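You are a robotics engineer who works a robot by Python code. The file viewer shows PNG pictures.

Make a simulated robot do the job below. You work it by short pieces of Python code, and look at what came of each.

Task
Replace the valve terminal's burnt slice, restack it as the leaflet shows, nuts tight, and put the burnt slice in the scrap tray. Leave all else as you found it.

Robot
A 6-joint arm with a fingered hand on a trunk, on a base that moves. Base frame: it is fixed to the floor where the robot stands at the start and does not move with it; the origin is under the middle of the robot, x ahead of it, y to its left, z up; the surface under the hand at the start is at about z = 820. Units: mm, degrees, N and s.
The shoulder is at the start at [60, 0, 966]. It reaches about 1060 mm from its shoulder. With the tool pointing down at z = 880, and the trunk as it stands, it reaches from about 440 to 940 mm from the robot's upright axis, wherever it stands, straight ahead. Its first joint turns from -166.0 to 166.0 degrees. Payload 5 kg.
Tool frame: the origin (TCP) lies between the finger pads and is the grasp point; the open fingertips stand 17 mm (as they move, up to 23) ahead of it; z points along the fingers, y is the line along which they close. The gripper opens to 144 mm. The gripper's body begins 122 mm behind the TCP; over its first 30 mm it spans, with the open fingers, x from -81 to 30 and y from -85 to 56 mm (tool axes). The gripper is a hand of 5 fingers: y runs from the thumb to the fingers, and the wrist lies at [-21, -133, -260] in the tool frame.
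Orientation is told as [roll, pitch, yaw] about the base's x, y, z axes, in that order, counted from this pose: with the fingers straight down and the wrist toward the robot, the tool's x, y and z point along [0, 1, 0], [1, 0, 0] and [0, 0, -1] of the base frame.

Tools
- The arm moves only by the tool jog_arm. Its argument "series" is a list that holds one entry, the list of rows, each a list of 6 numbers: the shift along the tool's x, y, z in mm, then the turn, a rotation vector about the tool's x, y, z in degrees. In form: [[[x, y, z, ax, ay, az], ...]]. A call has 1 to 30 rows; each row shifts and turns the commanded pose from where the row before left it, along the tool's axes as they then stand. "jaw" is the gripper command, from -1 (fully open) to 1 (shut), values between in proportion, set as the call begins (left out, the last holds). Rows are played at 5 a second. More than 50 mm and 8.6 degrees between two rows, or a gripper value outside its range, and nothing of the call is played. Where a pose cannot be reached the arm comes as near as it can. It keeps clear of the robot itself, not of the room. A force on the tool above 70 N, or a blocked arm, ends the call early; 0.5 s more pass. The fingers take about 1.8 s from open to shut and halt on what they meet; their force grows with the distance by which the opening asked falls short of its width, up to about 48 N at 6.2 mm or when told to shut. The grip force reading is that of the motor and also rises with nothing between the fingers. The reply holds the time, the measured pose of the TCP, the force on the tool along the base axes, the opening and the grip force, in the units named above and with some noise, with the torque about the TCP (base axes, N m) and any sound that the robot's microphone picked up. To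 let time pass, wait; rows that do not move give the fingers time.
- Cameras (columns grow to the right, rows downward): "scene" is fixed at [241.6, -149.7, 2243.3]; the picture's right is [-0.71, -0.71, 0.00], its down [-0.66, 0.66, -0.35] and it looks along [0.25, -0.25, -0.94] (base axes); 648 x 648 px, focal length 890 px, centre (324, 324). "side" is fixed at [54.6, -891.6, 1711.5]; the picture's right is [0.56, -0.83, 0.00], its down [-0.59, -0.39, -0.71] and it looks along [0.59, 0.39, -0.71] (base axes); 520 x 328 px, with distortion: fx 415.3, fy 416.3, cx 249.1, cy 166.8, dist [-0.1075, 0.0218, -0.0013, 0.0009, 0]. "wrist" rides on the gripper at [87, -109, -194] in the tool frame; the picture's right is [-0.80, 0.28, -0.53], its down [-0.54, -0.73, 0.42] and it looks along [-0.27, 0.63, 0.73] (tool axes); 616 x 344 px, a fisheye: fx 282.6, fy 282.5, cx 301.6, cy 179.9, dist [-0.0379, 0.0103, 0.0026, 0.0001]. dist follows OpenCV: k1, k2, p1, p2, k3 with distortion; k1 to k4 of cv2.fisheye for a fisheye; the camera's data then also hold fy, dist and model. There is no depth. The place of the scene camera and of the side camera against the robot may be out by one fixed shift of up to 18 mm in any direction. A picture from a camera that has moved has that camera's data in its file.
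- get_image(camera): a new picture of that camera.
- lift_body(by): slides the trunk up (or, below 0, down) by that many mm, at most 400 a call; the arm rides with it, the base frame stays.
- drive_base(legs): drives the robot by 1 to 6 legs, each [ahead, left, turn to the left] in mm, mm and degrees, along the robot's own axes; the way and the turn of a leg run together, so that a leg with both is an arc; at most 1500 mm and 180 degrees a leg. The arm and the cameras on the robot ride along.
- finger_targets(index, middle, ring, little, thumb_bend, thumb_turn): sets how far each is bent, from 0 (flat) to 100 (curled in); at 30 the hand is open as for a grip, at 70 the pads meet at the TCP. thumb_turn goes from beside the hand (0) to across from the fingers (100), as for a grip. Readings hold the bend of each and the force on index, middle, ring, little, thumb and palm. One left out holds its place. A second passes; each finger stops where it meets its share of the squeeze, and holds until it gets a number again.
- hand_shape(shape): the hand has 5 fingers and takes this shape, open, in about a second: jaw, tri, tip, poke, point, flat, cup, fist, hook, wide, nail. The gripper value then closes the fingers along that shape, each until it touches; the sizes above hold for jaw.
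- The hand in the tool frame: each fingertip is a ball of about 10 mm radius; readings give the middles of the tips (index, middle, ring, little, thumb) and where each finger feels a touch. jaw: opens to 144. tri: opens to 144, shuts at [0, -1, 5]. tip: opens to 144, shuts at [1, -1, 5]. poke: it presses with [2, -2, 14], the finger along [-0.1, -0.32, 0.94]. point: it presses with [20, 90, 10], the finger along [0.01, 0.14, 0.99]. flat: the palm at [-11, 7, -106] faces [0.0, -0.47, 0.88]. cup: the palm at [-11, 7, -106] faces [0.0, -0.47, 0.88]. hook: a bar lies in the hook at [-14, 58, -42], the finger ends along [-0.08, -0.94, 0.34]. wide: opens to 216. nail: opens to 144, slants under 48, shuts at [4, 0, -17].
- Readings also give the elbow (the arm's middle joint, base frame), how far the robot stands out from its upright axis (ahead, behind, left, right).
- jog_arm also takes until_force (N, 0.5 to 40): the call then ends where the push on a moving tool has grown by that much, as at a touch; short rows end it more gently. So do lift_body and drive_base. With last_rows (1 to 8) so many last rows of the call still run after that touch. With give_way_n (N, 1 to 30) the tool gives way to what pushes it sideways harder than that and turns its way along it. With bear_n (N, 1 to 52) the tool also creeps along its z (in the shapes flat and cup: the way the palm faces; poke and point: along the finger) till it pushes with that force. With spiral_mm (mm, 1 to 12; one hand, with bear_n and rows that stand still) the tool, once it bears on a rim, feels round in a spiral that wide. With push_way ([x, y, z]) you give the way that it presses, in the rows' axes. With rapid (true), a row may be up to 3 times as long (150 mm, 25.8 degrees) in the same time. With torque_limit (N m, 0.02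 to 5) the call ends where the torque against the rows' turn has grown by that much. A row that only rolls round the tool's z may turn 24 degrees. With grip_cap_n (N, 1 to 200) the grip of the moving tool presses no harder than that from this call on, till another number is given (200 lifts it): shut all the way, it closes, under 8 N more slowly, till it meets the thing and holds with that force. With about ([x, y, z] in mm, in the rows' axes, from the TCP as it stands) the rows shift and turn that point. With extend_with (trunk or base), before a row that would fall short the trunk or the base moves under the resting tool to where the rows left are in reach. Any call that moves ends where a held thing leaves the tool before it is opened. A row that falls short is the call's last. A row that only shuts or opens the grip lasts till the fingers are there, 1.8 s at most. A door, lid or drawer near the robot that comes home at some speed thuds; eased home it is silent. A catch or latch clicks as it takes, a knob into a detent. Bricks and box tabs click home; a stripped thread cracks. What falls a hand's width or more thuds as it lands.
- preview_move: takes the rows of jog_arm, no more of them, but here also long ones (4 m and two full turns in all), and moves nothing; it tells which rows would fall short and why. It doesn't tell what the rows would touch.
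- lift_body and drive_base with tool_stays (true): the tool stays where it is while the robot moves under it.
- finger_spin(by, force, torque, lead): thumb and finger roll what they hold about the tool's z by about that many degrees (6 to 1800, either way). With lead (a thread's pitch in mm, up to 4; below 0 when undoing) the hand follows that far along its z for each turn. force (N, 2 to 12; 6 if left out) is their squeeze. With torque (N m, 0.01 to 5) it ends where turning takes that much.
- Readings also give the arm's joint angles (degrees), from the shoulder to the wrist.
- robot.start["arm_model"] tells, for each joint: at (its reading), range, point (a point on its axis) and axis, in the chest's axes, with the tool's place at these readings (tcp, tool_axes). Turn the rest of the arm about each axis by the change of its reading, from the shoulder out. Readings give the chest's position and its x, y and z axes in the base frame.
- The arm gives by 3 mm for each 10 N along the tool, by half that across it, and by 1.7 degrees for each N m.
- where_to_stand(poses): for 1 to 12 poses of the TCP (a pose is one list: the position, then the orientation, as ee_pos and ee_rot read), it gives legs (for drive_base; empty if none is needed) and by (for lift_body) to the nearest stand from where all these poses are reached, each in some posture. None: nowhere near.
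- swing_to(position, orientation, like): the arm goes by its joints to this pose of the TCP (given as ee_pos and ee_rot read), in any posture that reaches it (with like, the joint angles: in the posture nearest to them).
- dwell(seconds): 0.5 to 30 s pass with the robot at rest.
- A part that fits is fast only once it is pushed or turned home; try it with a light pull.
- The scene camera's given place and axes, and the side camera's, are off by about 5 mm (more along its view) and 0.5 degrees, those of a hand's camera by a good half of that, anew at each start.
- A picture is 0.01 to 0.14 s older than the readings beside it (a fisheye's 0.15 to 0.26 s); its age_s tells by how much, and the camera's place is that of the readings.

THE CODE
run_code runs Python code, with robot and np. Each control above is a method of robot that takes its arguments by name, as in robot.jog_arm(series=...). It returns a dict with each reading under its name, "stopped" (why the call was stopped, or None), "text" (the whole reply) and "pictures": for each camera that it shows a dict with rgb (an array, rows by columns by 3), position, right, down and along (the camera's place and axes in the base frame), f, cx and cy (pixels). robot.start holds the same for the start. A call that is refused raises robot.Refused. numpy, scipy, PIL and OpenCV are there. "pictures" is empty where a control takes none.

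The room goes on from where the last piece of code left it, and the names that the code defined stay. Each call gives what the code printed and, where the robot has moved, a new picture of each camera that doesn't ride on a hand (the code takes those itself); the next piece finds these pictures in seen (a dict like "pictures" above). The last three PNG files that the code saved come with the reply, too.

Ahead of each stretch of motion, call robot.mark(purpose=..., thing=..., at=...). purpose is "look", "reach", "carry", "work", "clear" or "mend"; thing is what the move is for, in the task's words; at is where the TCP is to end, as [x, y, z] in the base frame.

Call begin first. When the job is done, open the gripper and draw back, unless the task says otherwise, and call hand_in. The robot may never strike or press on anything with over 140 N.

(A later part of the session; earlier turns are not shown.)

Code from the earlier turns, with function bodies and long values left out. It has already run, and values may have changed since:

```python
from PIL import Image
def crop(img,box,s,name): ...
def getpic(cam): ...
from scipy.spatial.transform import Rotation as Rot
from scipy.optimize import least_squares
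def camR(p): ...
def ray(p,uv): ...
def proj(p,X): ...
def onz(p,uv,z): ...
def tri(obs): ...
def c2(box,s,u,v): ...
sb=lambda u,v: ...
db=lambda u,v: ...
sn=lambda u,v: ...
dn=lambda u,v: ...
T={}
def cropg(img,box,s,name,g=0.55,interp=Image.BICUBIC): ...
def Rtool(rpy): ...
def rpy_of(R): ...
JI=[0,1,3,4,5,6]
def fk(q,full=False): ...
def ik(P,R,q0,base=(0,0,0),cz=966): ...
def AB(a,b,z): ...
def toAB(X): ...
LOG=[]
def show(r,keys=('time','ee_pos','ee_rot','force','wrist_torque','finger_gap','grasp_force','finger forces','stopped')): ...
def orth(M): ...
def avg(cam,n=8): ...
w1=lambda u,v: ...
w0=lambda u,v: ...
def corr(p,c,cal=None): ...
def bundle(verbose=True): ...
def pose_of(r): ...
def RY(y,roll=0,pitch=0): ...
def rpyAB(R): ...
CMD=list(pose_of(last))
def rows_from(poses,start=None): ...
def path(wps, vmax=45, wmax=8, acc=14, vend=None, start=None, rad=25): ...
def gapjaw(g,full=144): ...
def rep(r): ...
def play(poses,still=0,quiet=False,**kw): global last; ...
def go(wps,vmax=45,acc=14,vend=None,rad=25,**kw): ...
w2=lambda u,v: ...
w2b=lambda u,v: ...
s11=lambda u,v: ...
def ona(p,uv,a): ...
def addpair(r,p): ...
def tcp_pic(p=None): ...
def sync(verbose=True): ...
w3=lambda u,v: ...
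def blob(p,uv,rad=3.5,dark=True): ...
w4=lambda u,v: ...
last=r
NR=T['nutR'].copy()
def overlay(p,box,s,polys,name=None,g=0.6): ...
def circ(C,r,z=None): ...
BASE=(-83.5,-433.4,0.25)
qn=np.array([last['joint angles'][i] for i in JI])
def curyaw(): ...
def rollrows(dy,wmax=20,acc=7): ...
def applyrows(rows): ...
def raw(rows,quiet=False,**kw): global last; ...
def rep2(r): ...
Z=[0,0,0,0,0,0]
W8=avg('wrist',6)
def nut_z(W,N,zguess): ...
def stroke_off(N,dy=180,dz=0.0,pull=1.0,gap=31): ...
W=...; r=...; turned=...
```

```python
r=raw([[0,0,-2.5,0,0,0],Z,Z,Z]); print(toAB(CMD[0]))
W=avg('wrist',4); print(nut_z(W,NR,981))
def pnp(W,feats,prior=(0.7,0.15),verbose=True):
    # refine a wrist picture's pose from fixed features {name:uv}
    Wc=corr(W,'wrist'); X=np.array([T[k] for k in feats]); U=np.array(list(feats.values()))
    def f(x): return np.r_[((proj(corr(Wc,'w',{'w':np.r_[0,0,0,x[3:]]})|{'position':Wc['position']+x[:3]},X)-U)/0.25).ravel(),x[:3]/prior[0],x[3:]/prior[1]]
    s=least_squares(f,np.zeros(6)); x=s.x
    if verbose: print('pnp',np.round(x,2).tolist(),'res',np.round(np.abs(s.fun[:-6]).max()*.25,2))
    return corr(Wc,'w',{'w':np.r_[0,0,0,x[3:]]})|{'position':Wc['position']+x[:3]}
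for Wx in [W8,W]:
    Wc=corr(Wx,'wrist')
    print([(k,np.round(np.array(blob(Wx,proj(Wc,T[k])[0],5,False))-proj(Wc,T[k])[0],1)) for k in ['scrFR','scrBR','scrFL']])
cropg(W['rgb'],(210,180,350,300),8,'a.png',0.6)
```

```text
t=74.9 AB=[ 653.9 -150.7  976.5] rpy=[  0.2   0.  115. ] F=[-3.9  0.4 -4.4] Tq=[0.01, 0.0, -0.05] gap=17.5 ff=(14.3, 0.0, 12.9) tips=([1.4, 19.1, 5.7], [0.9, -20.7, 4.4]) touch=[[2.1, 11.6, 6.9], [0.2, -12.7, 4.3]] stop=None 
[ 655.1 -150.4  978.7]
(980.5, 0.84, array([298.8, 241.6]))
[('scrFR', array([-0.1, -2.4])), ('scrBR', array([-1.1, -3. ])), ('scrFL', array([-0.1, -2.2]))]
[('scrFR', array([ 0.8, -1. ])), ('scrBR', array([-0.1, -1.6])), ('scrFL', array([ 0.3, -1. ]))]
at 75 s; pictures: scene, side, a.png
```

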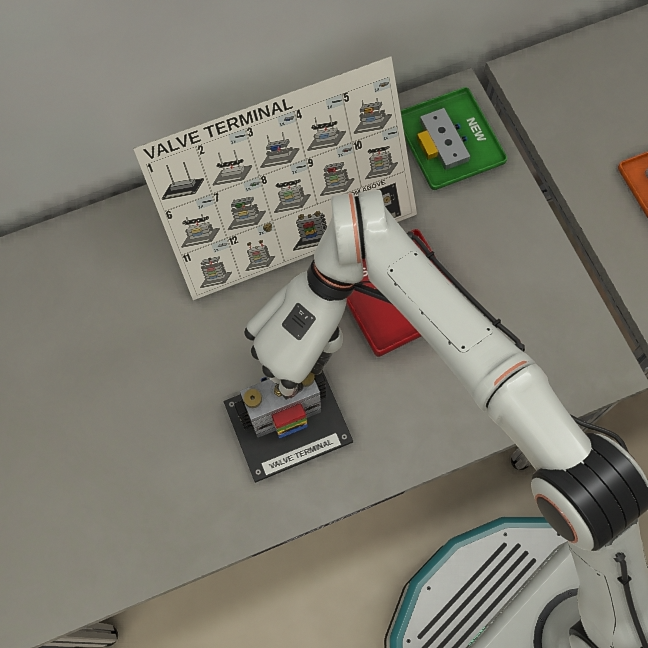

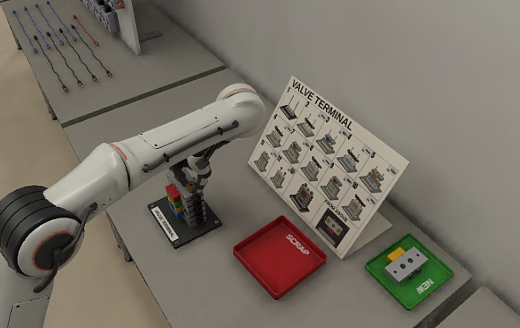

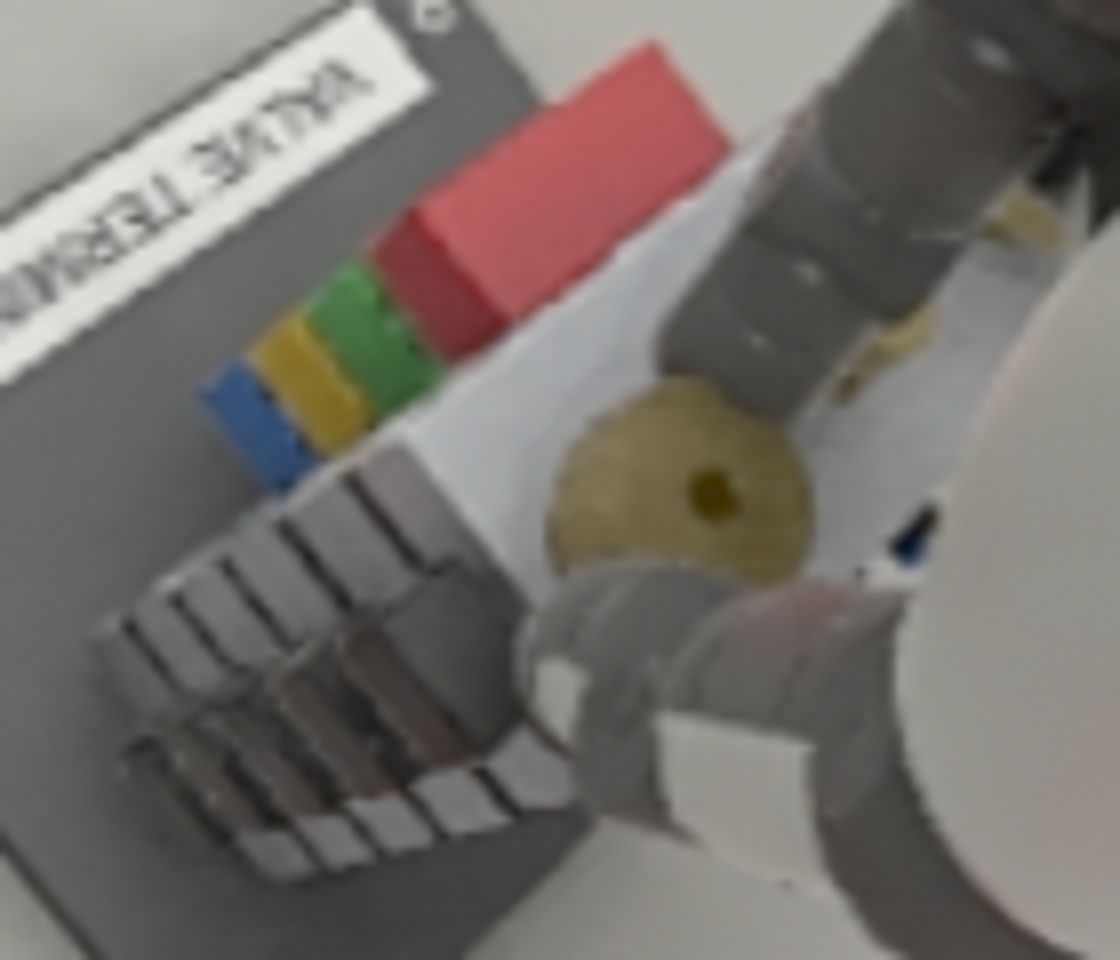

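```python
def cycle_off(zgrip,dy=180,pull=3.0,gap=31):
    dz=CMD[0][2]-zgrip
    r1=raw([[0,0,dz,0,0,0]]+rollrows(-dy,wmax=24,acc=9),jaw=gapjaw(gap),quiet=True)
    if r1['stopped']: rep2(r1); return r1
    return raw([Z]+rollrows(dy,wmax=22,acc=9)+[[0,0,-pull,0,0,0],Z,Z,Z],jaw=1)
zg=976.3
for i in range(5):
    r=cycle_off(zg); turned+=180; zg+=0.6
    W=avg('wrist',3); print('   ',turned,zg,nut_z(W,NR,zg+3.5))
    if r['stopped'] or r['mean force'][2]>-2.2: break
cropg(W['rgb'],(210,180,350,300),8,'a.png',0.6)
```

```text
t=82.8 AB=[ 654.6 -150.9  978.2] rpy=[  0.    0.1 115.2] F=[-2.5 -0.4 -4.5] Tq=[0.04, -0.01, -0.02] gap=20.1 ff=(12.7, 0.0, 11.9) tips=([1.4, 19.5, 5.4], [1.5, -19.8, 3.9]) touch=[[2.0, 11.9, 6.1], [0.7, -12.1, 4.3]] stop=None 
    835 976.9 (980.6, 0.34, array([298.9, 241.3]))
t=90.7 AB=[ 654.7 -150.6  978.4] rpy=[  0.1  -0.1 115.1] F=[-2.8 -0.3 -3.9] Tq=[0.02, 0.04, -0.05] gap=18.5 ff=(12.9, 0.0, 12.7) tips=([1.0, 18.6, 6.1], [0.4, -21.0, 4.3]) touch=[[1.6, 11.9, 7.0], [0.1, -12.9, 4.1]] stop=None 
    1015 977.5 (980.9, 0.42, array([299.1, 241.9]))
t=98.6 AB=[ 654.6 -149.3  977.6] rpy=[  0.1   0.  114.9] F=[-2.9  0.9 -4. ] Tq=[0.03, 0.0, -0.03] gap=17.4 ff=(15.0, 0.1, 13.2) tips=([1.3, 18.3, 6.1], [1.2, -21.5, 3.8]) touch=[[1.4, 11.3, 6.0], [0.4, -13.3, 4.6]] stop=None 
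    1195 978.1 (981.6, 1.47, array([299. , 241.8]))
t=106.6 AB=[ 654.8 -149.6  979. ] rpy=[ -0.1   0.  115.2] F=[-3.5 -0.8 -4.3] Tq=[-0.01, 0.02, -0.03] gap=16.5 ff=(14.2, 0.1, 14.5) tips=([1.5, 18.3, 5.9], [1.9, -20.7, 3.6]) touch=[[1.7, 12.1, 5.9], [1.2, -13.2, 3.8]] stop=None 
    1375 978.7 (983.6, 1.96, array([297.9, 241.6]))
t=114.9 AB=[ 655.  -150.6  982.4] rpy=[  0.1   0.1 114.9] F=[-0.1 -0.1 -0.3] Tq=[0.0, -0.01, 0.01] gap=22.1 ff=(12.7, 0.1, 12.6) tips=([1.2, 19.9, 4.6], [1.0, -20.2, 3.5]) touch=[[1.7, 13.0, 4.9], [0.7, -10.1, 3.6]] stop=None 
    1555 979.3000000000001 (985.4, 1.08, array([299.7, 240.4]))
at 115 s; pictures: scene, side, a.png
```

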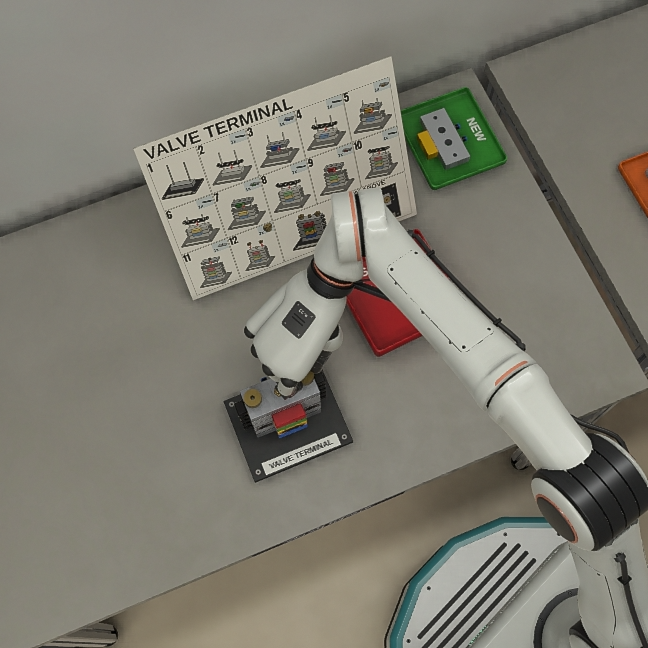

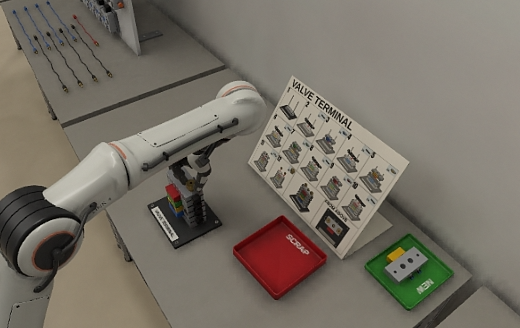

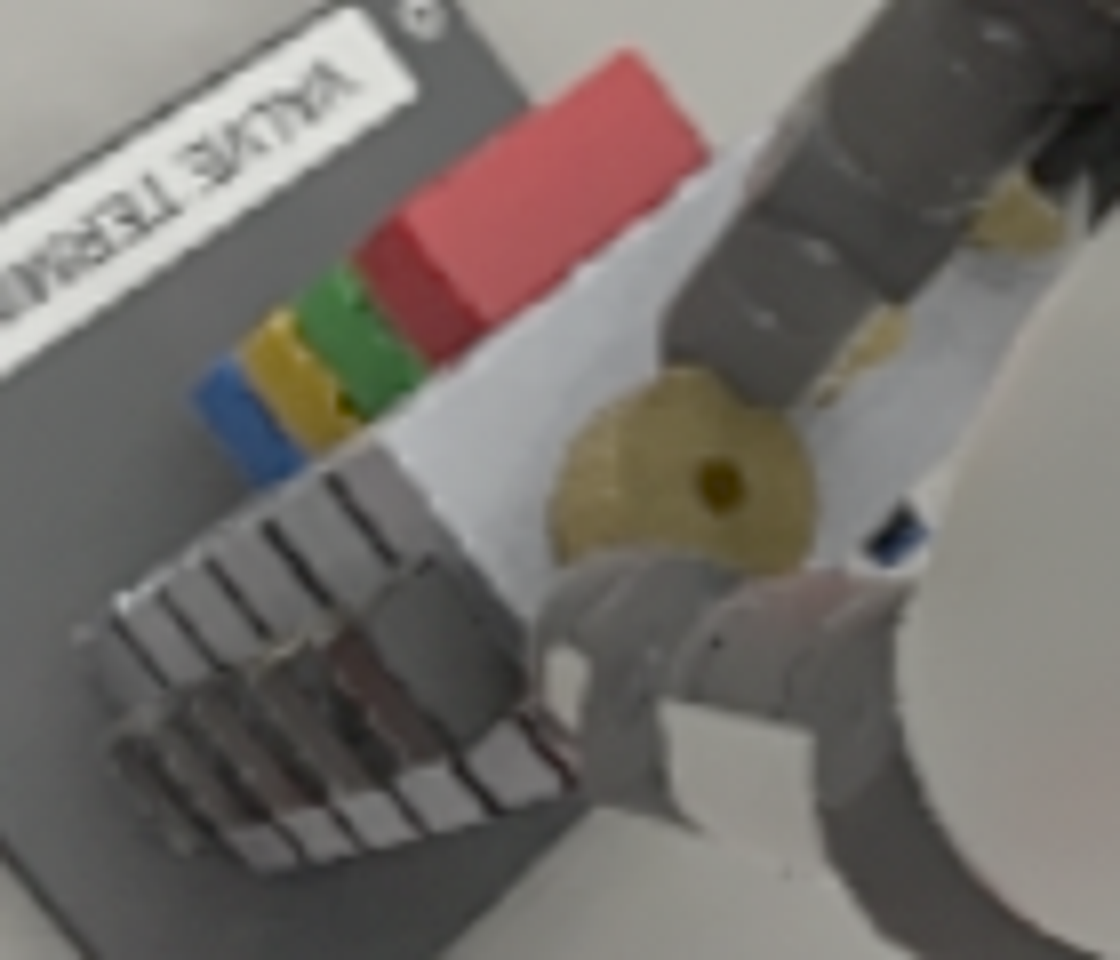

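```python
def up(d): return (CMD[0]+[0,0,d],CMD[1])
PK={'nutR':AB(625,-250,0),'nutL':AB(625,-298,0)}
def at(P,z): return np.array([P[0],P[1],z],float)
robot.mark(purpose='carry',thing='right nut',at=at(PK['nutR'],845).tolist())
r=go([up(24)],vmax=8,acc=4,vend=8); 
W9=avg('wrist',6); cropg(W9['rgb'],(190,180,350,320),8,'a.png',0.6)
if not r['stopped']:
    r=go([(AB(640,-235,1012),RY(60)),(at(PK['nutR'],960),RY(10)),(at(PK['nutR'],856),RY(0))],rad=40); rep2(r)
    W10=avg('wrist',6); Image.fromarray(W10['rgb']).resize((1540,860),Image.LANCZOS).save('b.png')
```

```text
t=116.1 AB=[ 656.4 -150.4 1006.8] rpy=[  0.1   0.1 114.9] F=[-0.4  0.5 -0.4] Tq=[0.01, 0.0, 0.04] gap=22.1 gf=15.1 ff=[12.6, 0.0, 0.0, 0.0, 12.6, 0.1] stop=None {'touch': [[1.7, 13.2, 4.5], None, None, None, [0.7, -10.9, 4.1]], "joints allow a turn about the tool's z of": [220.0, -20.0]}
t=120.1 AB=[ 626.6 -250.7  858.2] rpy=[ 0.1 -0.3  0.4] F=[-0.4 -0.1 -0.6] Tq=[0.03, 0.0, -0.02] gap=22.1 gf=14.8 ff=[12.5, 0.0, 0.0, 0.1, 12.4, 0.0] stop=None {'touch': [[2.0, 13.3, 5.0], None, None, None, [0.8, -10.3, 4.0]], "joints allow a turn about the tool's z of": [200.0, 0.0]}
t=120.1 AB=[ 626.6 -250.7  858.2] rpy=[ 0.1 -0.3  0.4] F=[-0.4 -0.1 -0.6] Tq=[0.03, 0.0, -0.02] gap=22.1 ff=(12.5, 0.0, 12.4) tips=([1.2, 19.9, 4.6], [0.8, -18.6, 4.3]) touch=[[2.0, 13.3, 5.0], [0.8, -10.3, 4.0]] stop=None
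at 120 s; pictures: scene, side, a.png, b.png
```

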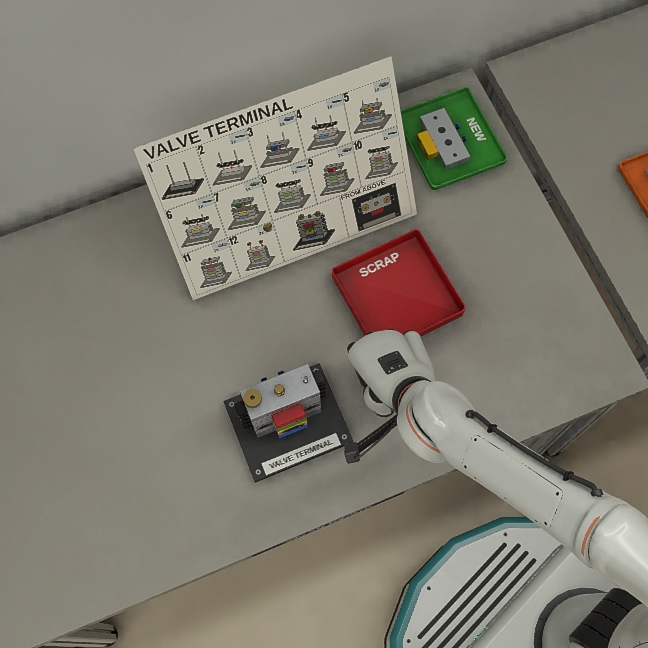

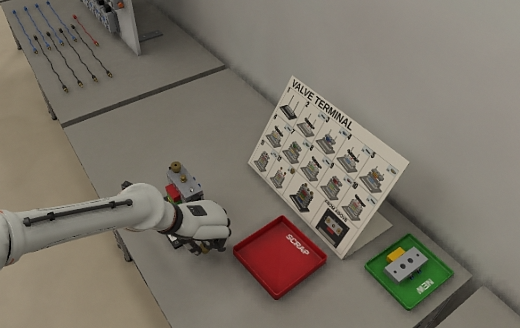

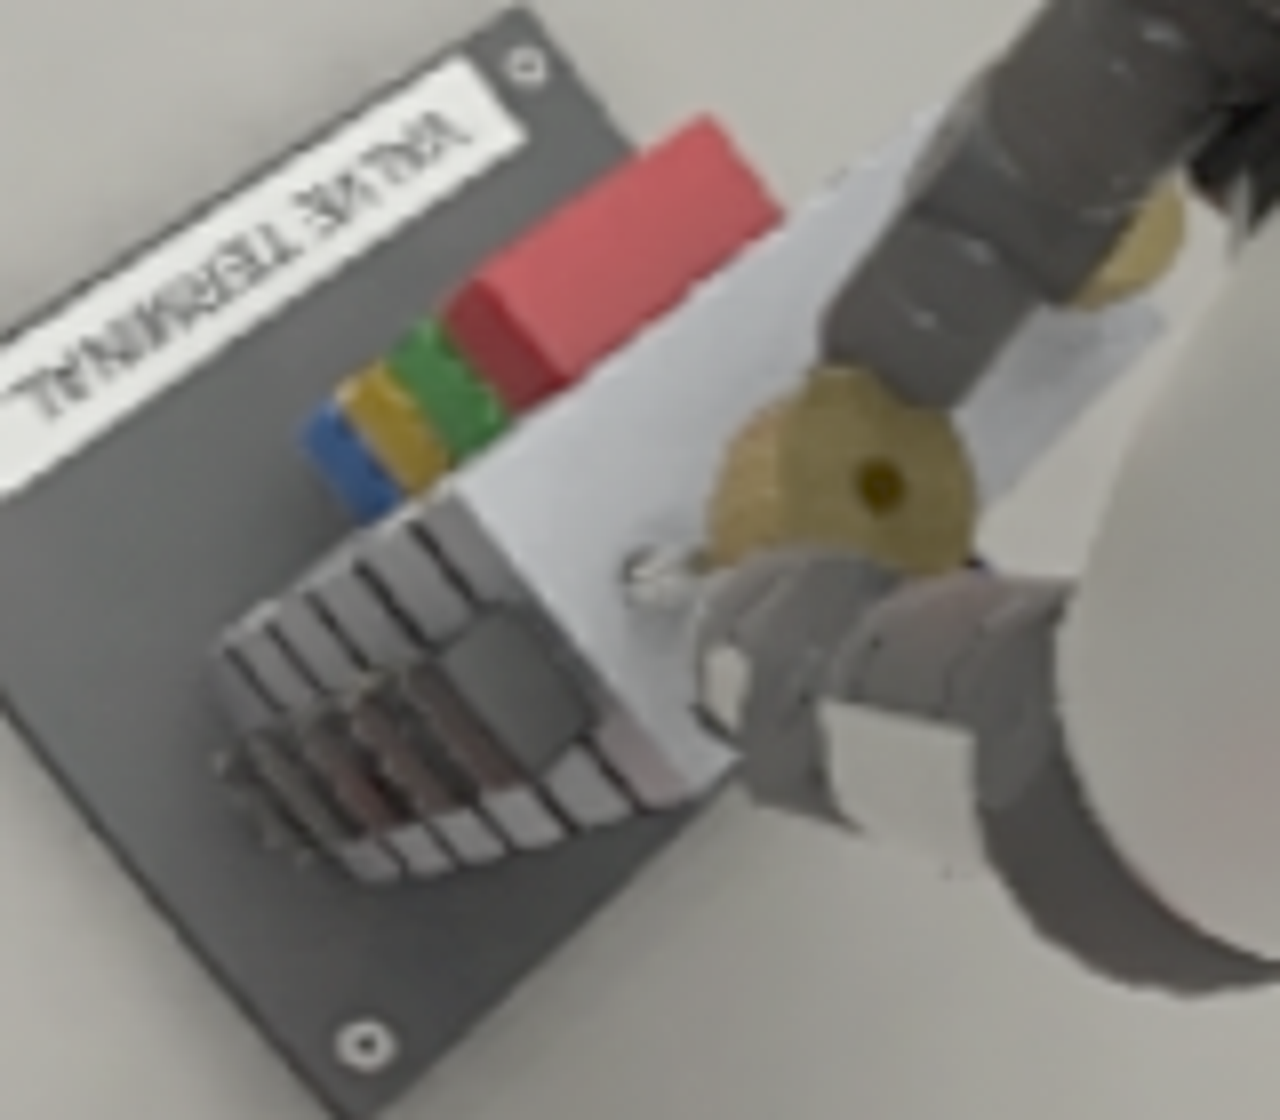

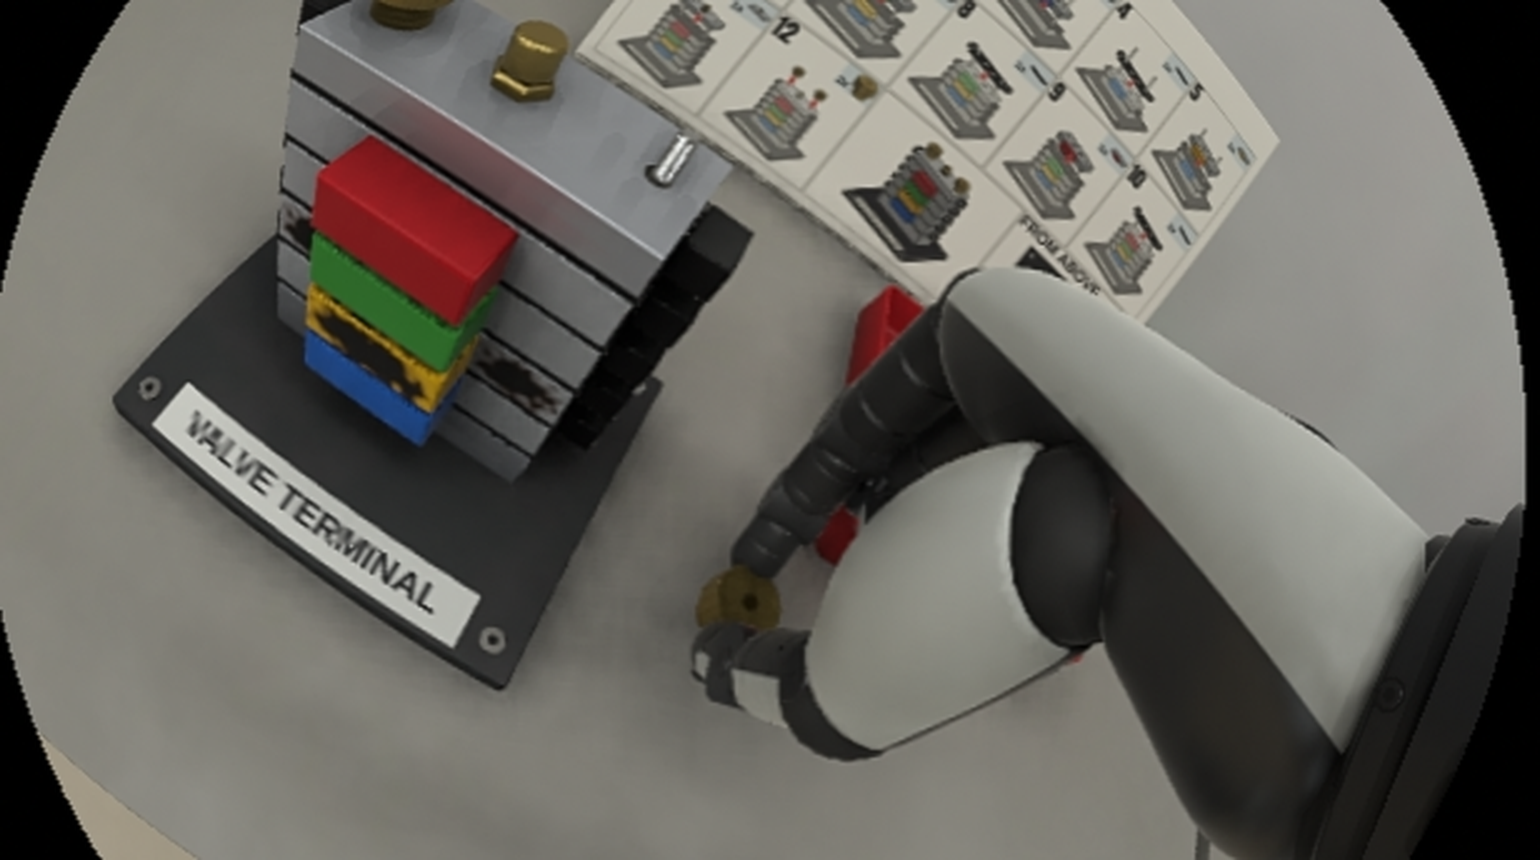

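```python
print(last['joint angles'])
def down_touch(dist,step=1.5,f=2.0,**kw):
    n=int(np.ceil(dist/step)); P0,R0_=CMD
    rows=rows_from([(P0-[0,0,step*(i+1)],R0_) for i in range(n)])
    r=raw(rows,until_force=f,**kw)
    if r['stopped']: CMD[:]=[np.array([P0[0],P0[1],r['ee_pos'][2]]),R0_]
    return r
cropg(W10['rgb'],(230,30,310,120),12,'a.png',0.7)
r=down_touch(18,step=2); print(r['text'])
```

```text
[0.9, -4.3, 0.0, 129.2, -40.1, 26.9, 41.6]
t=122.6 AB=[ 626.  -250.5  842.6] rpy=[ 0.1 -0.2 -0.2] F=[ 0.4 -0.2  0.5] Tq=[0.03, 0.04, -0.02] gap=22.1 ff=(12.4, 0.1, 12.6) tips=([1.2, 19.9, 4.6], [0.8, -18.6, 4.3]) touch=[[2.2, 13.2, 4.7], [1.2, -10.7, 4.1]] stop=stopped in row 9: the force on the tool changed by as much as was asked; the commanded pose now lies on the row's line, as far along as the tool got {'stopped in row 9': "the force on the tool changed by as much as was asked; the commanded pose now lies on the row's line, as far along as the tool got"}
time: 122.6
ee_pos: [480.8, -472.7, 842.6]
ee_rot: [0.1, -0.2, -22.9]
force: [0.3, -0.3, 0.5]
wrist_torque: [0.04, 0.03, -0.02]
finger_gap: 22.1
grasp_force: 14.5
shape: tip
bend: [64.0, 100.0, 100.0, 100.0, 65.0, 100.0]
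finger forces: [12.4, 0.1, 0.0, 0.1, 12.6, 0.1]
fingertips: [[1.2, 19.9, 4.6], [-11.8, -3.1, -83.4], [-35.9, -5.9, -93.4], [-51.7, -8.0, -100.5], [0.8, -18.6, 4.3]]
touch: [[2.2, 13.2, 4.7], -, -, -, [1.2, -10.7, 4.1]]
joint angles: [0.7, -2.8, 0.0, 130.3, -43.9, 24.9, 47.1]
elbow: [-3.0, -434.0, 1321.5]
joints allow a turn about the tool's z of: [200.0, 0.0]
trunk travel left (down, up): [-375.0, 215.0]
robot x, y, heading: [-83.9, -432.2, -0.5]
stands out: [625.0, 319.0, 319.0, 319.0]
chest position: [-81.4, -434.2, 965.7]
chest axes: [[1.0, -0.0044, -0.0006], [0.0044, 1.0, -0.0004], [0.0006, 0.0004, 1.0]]
stopped in row 9: the force on the tool changed by as much as was asked; the commanded pose now lies on the row's line, as far along as the tool got
at 123 s; pictures: scene, side, a.png
```

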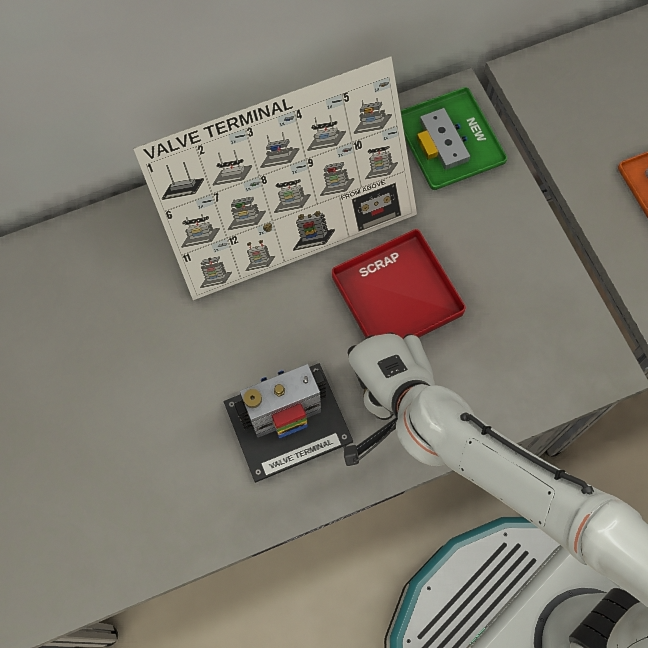

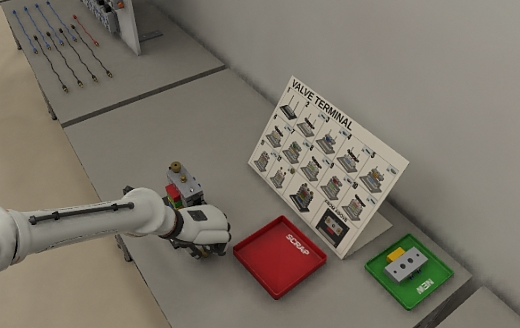

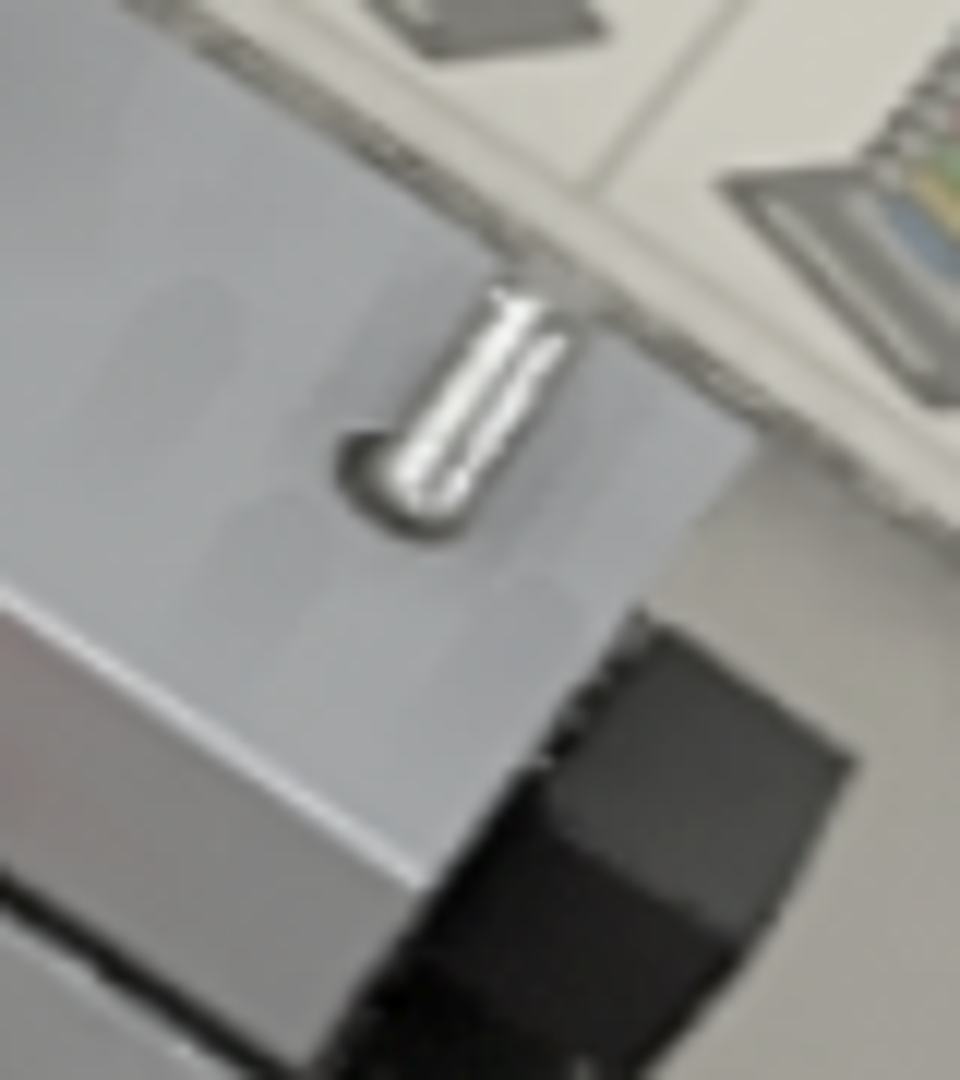

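```python
NL=T['nutL'].copy()
REC={'nutR':(CMD[0].copy(),CMD[1].copy())}
robot.mark(purpose='clear',thing='right nut',at=at(PK['nutR'],900).tolist())
r=raw([Z],jaw=gapjaw(42),quiet=True)
W11=avg('wrist',6)
robot.mark(purpose='reach',thing='left nut',at=at(NL,975.5).tolist())
r=go([(at(PK['nutR'],900),RY(0)),(AB(628,-245,1015),RY(-8)),(at(NL,1025),RY(-80)),(at(NL,1000),RY(-85))],rad=40); print(r['joint angles'])
W12=avg('wrist',6)
pol=[([T[k]],(255,0,0)) for k in ['nutL','plug','scrFL','scrFR','scrBR','topFL','topBL','topBR','tabLBO']]+[([at(NR,967)],(0,0,255))]
overlay(corr(W12,'wrist'),(130,130,400,344),5.5,pol,'a.png')
```

```text
t=128.1 AB=[ 655.3  -65.7 1001.4] rpy=[  0.3   0.  -85. ] F=[-0.3  0.3 -0.3] Tq=[0.03, 0.01, -0.01] gap=45.3 gf=0.0 ff=[0.1, 0.1, 0.0, 0.0, 0.0, 0.1] stop=None {"joints allow a turn about the tool's z of": [0.0, -230.0]}
[-22.5, 40.8, 0.0, 47.1, -94.1, 152.0, 59.2]
at 128 s; pictures: scene, side, a.png
```

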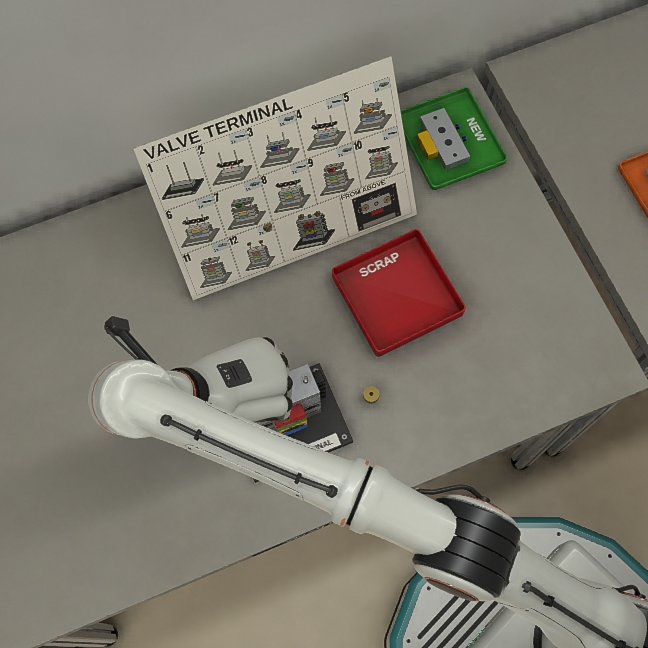

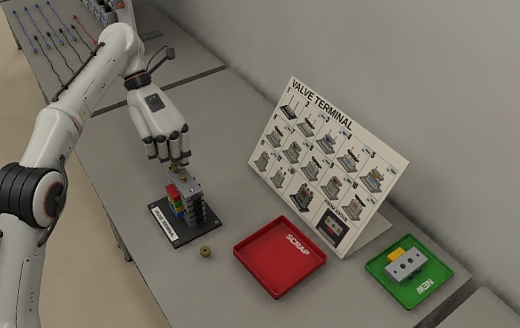

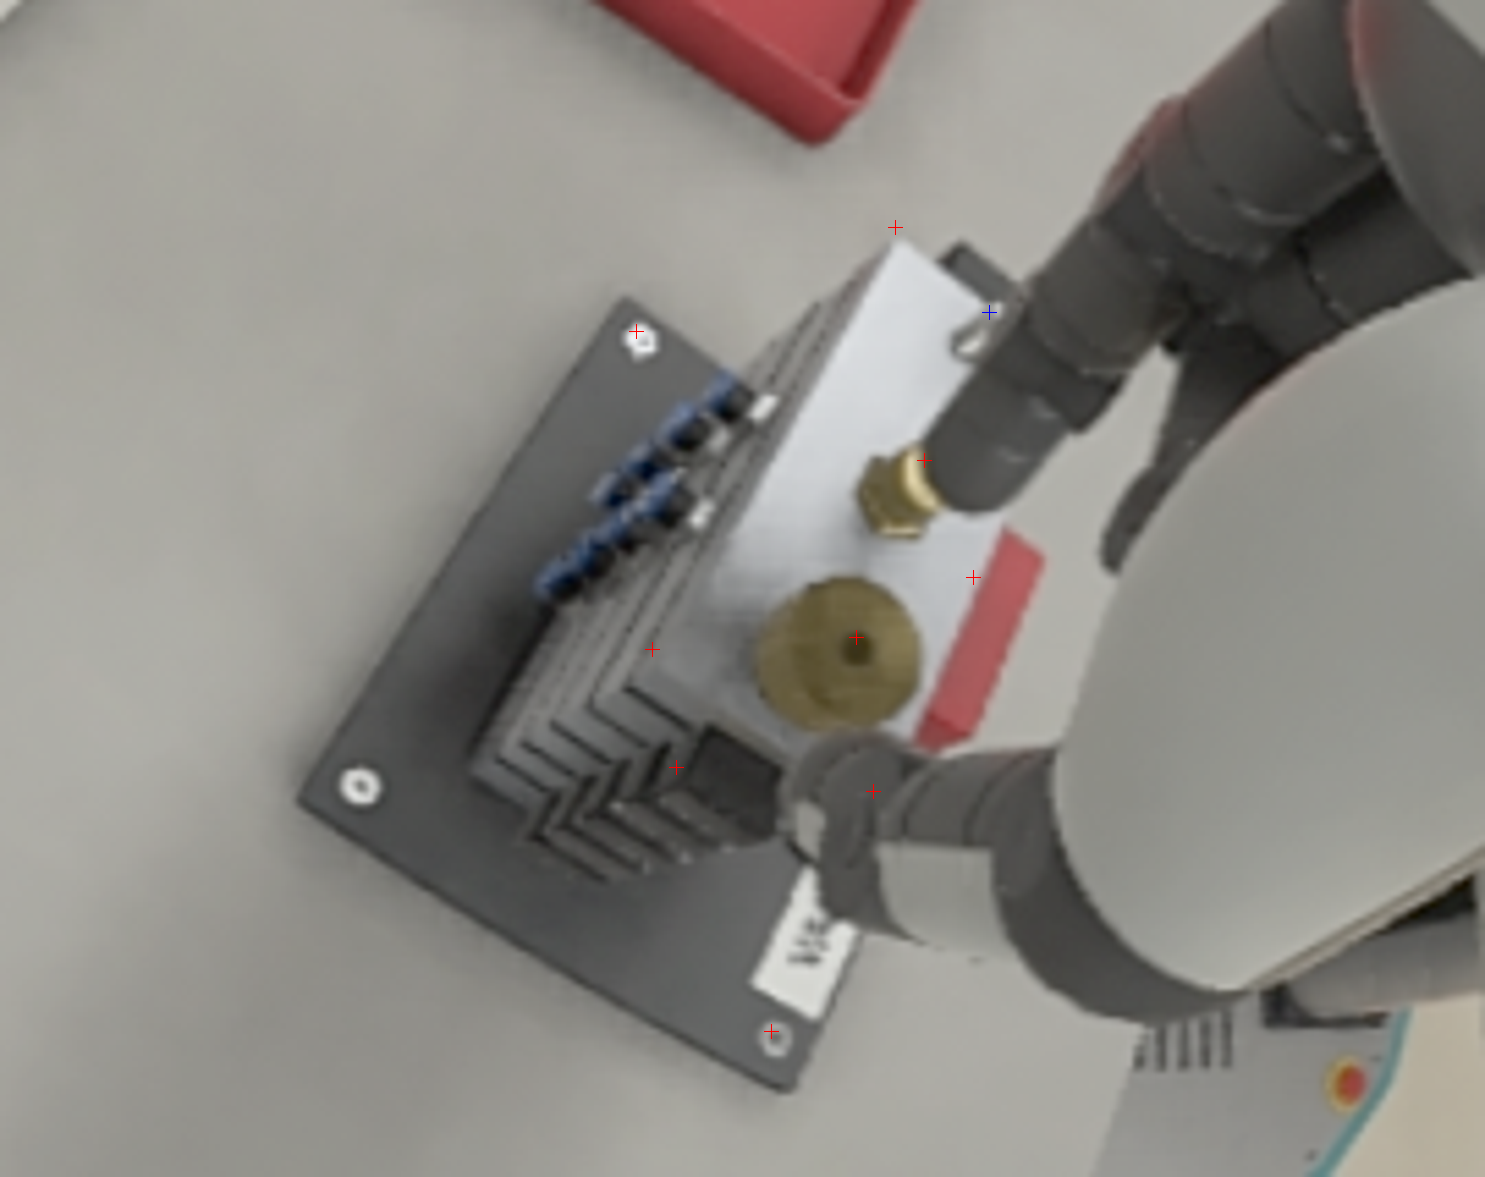

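```python
r=go([(at(NL,975.5),RY(-85))],vmax=10,acc=6,jaw=gapjaw(32))
robot.mark(purpose='work',thing='left nut',at=at(NL,976).tolist())
r=raw([Z,[0,0,0,0,0,-5]],jaw=1,grip_cap_n=22)
r=raw([[0,0,0,0,0,-6]])
r=raw([[0,0,0,0,0,-9]])
W13=avg('wrist',4); print(nut_z(W13,NL,978))
cropg(W13['rgb'],(210,180,350,300),8,'a.png',0.6)
```

```text
t=129.4 AB=[655.6 -66.7 975.2] rpy=[  0.2   0.  -84.9] F=[ 0.7 -0.5  1. ] Tq=[-0.02, -0.03, 0.0] gap=28.8 gf=0.0 ff=[1.7, 0.0, 0.1, 0.0, 1.6, 0.0] stop=None {'touch': [[-1.7, 13.8, 5.1], None, None, None, [-1.3, -13.0, 2.6]], "joints allow a turn about the tool's z of": [10.0, -230.0]}
t=130.5 AB=[655.1 -66.5 973.7] rpy=[ -0.3  -0.1 -80.3] F=[ 0.2 -0.9  1.3] Tq=[-0.03, -0.0, 0.0] gap=23.5 ff=(17.9, 0.1, 18.1) tips=([1.1, 20.1, 4.1], [0.8, -20.0, 3.9]) touch=[[-1.2, 13.3, 5.2], [2.1, -12.3, 4.0]] stop=None 
t=131.2 AB=[655.1 -66.5 973.7] rpy=[  0.1  -0.1 -74. ] F=[-0.1 -0.9 -0.3] Tq=[-0.04, -0.02, -0.05] gap=24.0 ff=(17.4, 0.1, 17.8) tips=([1.1, 20.1, 4.1], [2.4, -19.8, 3.7]) touch=[[0.2, 13.1, 4.4], [2.1, -11.8, 4.2]] stop=None 
t=131.7 AB=[654.6 -66.5 973.4] rpy=[ -0.2  -0.2 -65.1] F=[2.9 0.4 1.4] Tq=[0.0, -0.03, -0.03] gap=24.5 ff=(18.3, 0.0, 17.6) tips=([1.1, 20.1, 4.1], [2.7, -20.3, 3.2]) touch=[[-0.3, 12.7, 5.2], [3.2, -12.1, 3.0]] stop=None 
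(977.0, 0.38, array([300.2, 241.1]))
at 132 s; pictures: scene, side, a.png
```

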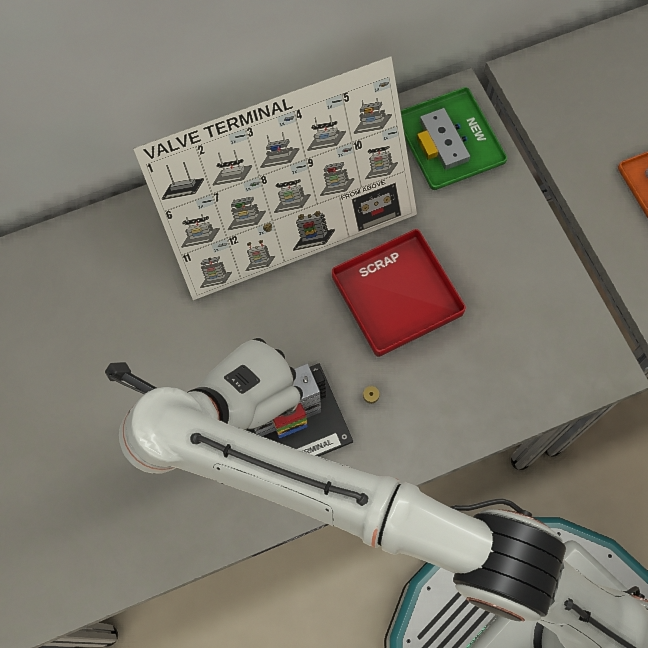

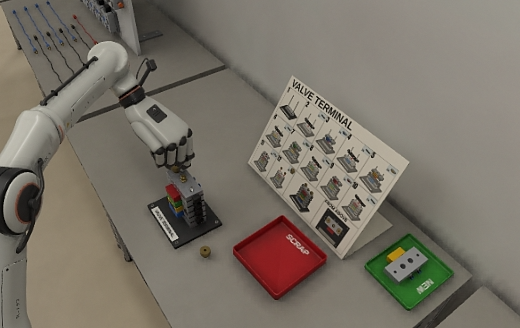

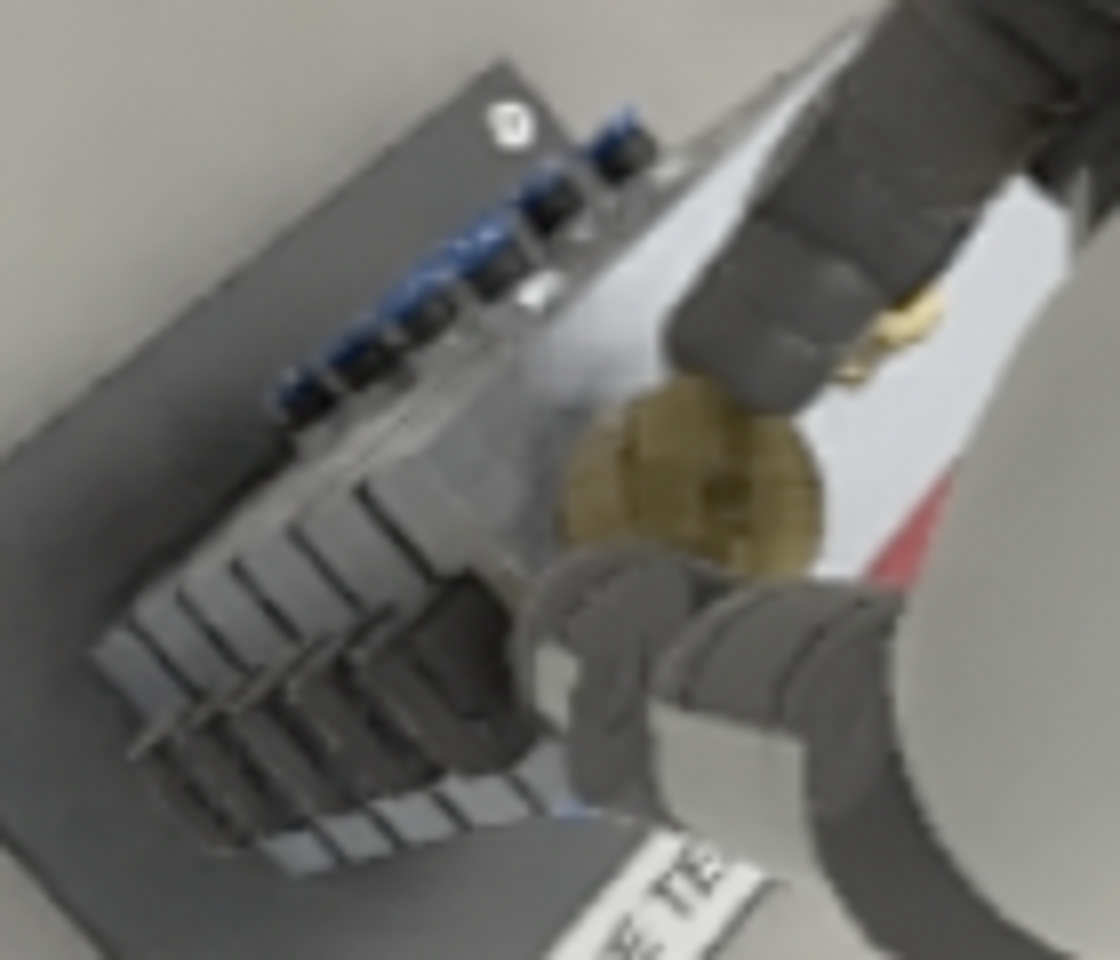

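```python
r=raw(rollrows(133,wmax=20,acc=8)); turnedL=153
zg=976.0
def cycle_off(zgrip,dy=180,pull=3.0,gap=32):
    dz=CMD[0][2]-zgrip
    r1=raw([[0,0,dz,0,0,0]]+rollrows(-dy,wmax=24,acc=9),jaw=gapjaw(gap),quiet=True)
    if r1['stopped']: rep2(r1); return r1
    return raw([Z]+rollrows(dy,wmax=22,acc=9)+([[0,0,-pull,0,0,0],Z,Z,Z] if pull else []),jaw=1,grip_cap_n=15)
for i in range(5):
    pull=3.0 if turnedL+150>800 else 0
    r=cycle_off(zg,dy=150,pull=pull); turnedL+=150; zg+=0.45
    W=avg('wrist',3); print('   ',turnedL,zg,nut_z(W,NL,zg+3.0))
    if r['stopped'] or (pull and r['mean force'][2]>-2.2): break
cropg(W['rgb'],(210,180,350,300),8,'a.png',0.6)
```

```text
t=134.2 AB=[654.4 -66.2 975.2] rpy=[-0.1  0.  68. ] F=[-4.  -0.9  1.4] Tq=[0.0, -0.03, -0.01] gap=23.9 ff=(17.1, 0.0, 19.6) tips=([1.0, 18.1, 5.0], [0.3, -20.2, 3.1]) touch=[[0.1, 11.9, 5.4], [1.5, -11.4, 2.7]] stop=None 
t=142.1 AB=[652.9 -66.1 974.8] rpy=[-0.1  0.  67.9] F=[-5.4  0.1 -0.5] Tq=[0.01, 0.0, -0.04] gap=20.5 ff=(12.2, 0.1, 15.1) tips=([1.2, 19.4, 6.0], [0.8, -21.0, 4.4]) touch=[[-0.9, 12.3, 5.6], [-0.4, -13.2, 3.8]] stop=None 
    303 976.45 (978.9, 1.02, array([301.6, 242. ]))
t=151.1 AB=[652.8 -66.3 976.5] rpy=[-0.3 -0.3 68.1] F=[ 1.4  1.9 -0.2] Tq=[-0.0, -0.02, -0.04] gap=22.5 ff=(13.9, 0.0, 11.3) tips=([0.4, 19.1, 4.9], [0.5, -21.0, 4.3]) touch=[[1.1, 11.4, 4.5], [-0.9, -11.5, 4.7]] stop=None 
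    453 976.9000000000001 (980.6, 0.46, array([299.3, 241.3]))
t=159.0 AB=[654.1 -67.8 976.7] rpy=[-0.1  0.2 67.7] F=[ 0.5 -0.8  0.3] Tq=[-0.01, -0.04, -0.02] gap=20.6 ff=(12.8, 0.0, 13.5) tips=([0.8, 18.9, 3.9], [-0.4, -19.8, 4.2]) touch=[[-0.2, 12.0, 4.2], [0.9, -12.2, 4.0]] stop=None 
    603 977.3500000000001 (978.9, 1.6, array([298.8, 240.4]))
t=166.5 AB=[654.5 -66.5 976.5] rpy=[-0.4  0.1 68. ] F=[-1.8 -1.4  0. ] Tq=[-0.03, 0.02, -0.05] gap=23.6 ff=(11.5, 0.0, 12.8) tips=([0.2, 18.3, 5.8], [1.5, -21.0, 3.8]) touch=[[-0.1, 12.1, 4.9], [1.8, -11.0, 3.4]] stop=None 
    753 977.8000000000002 (979.7, 1.65, array([299.8, 240.9]))
t=174.7 AB=[654.3 -66.2 978.5] rpy=[-0.1  0.2 67.9] F=[-3.  -2.2 -4.8] Tq=[-0.01, 0.03, -0.05] gap=21.3 ff=(10.3, 0.0, 14.1) tips=([0.7, 19.8, 4.7], [0.0, -21.1, 4.7]) touch=[[-0.1, 11.6, 4.8], [1.7, -13.3, 3.9]] stop=None 
    903 978.2500000000002 (978.9, 0.42, array([299.7, 241.7]))
at 175 s; pictures: scene, side, a.png
```

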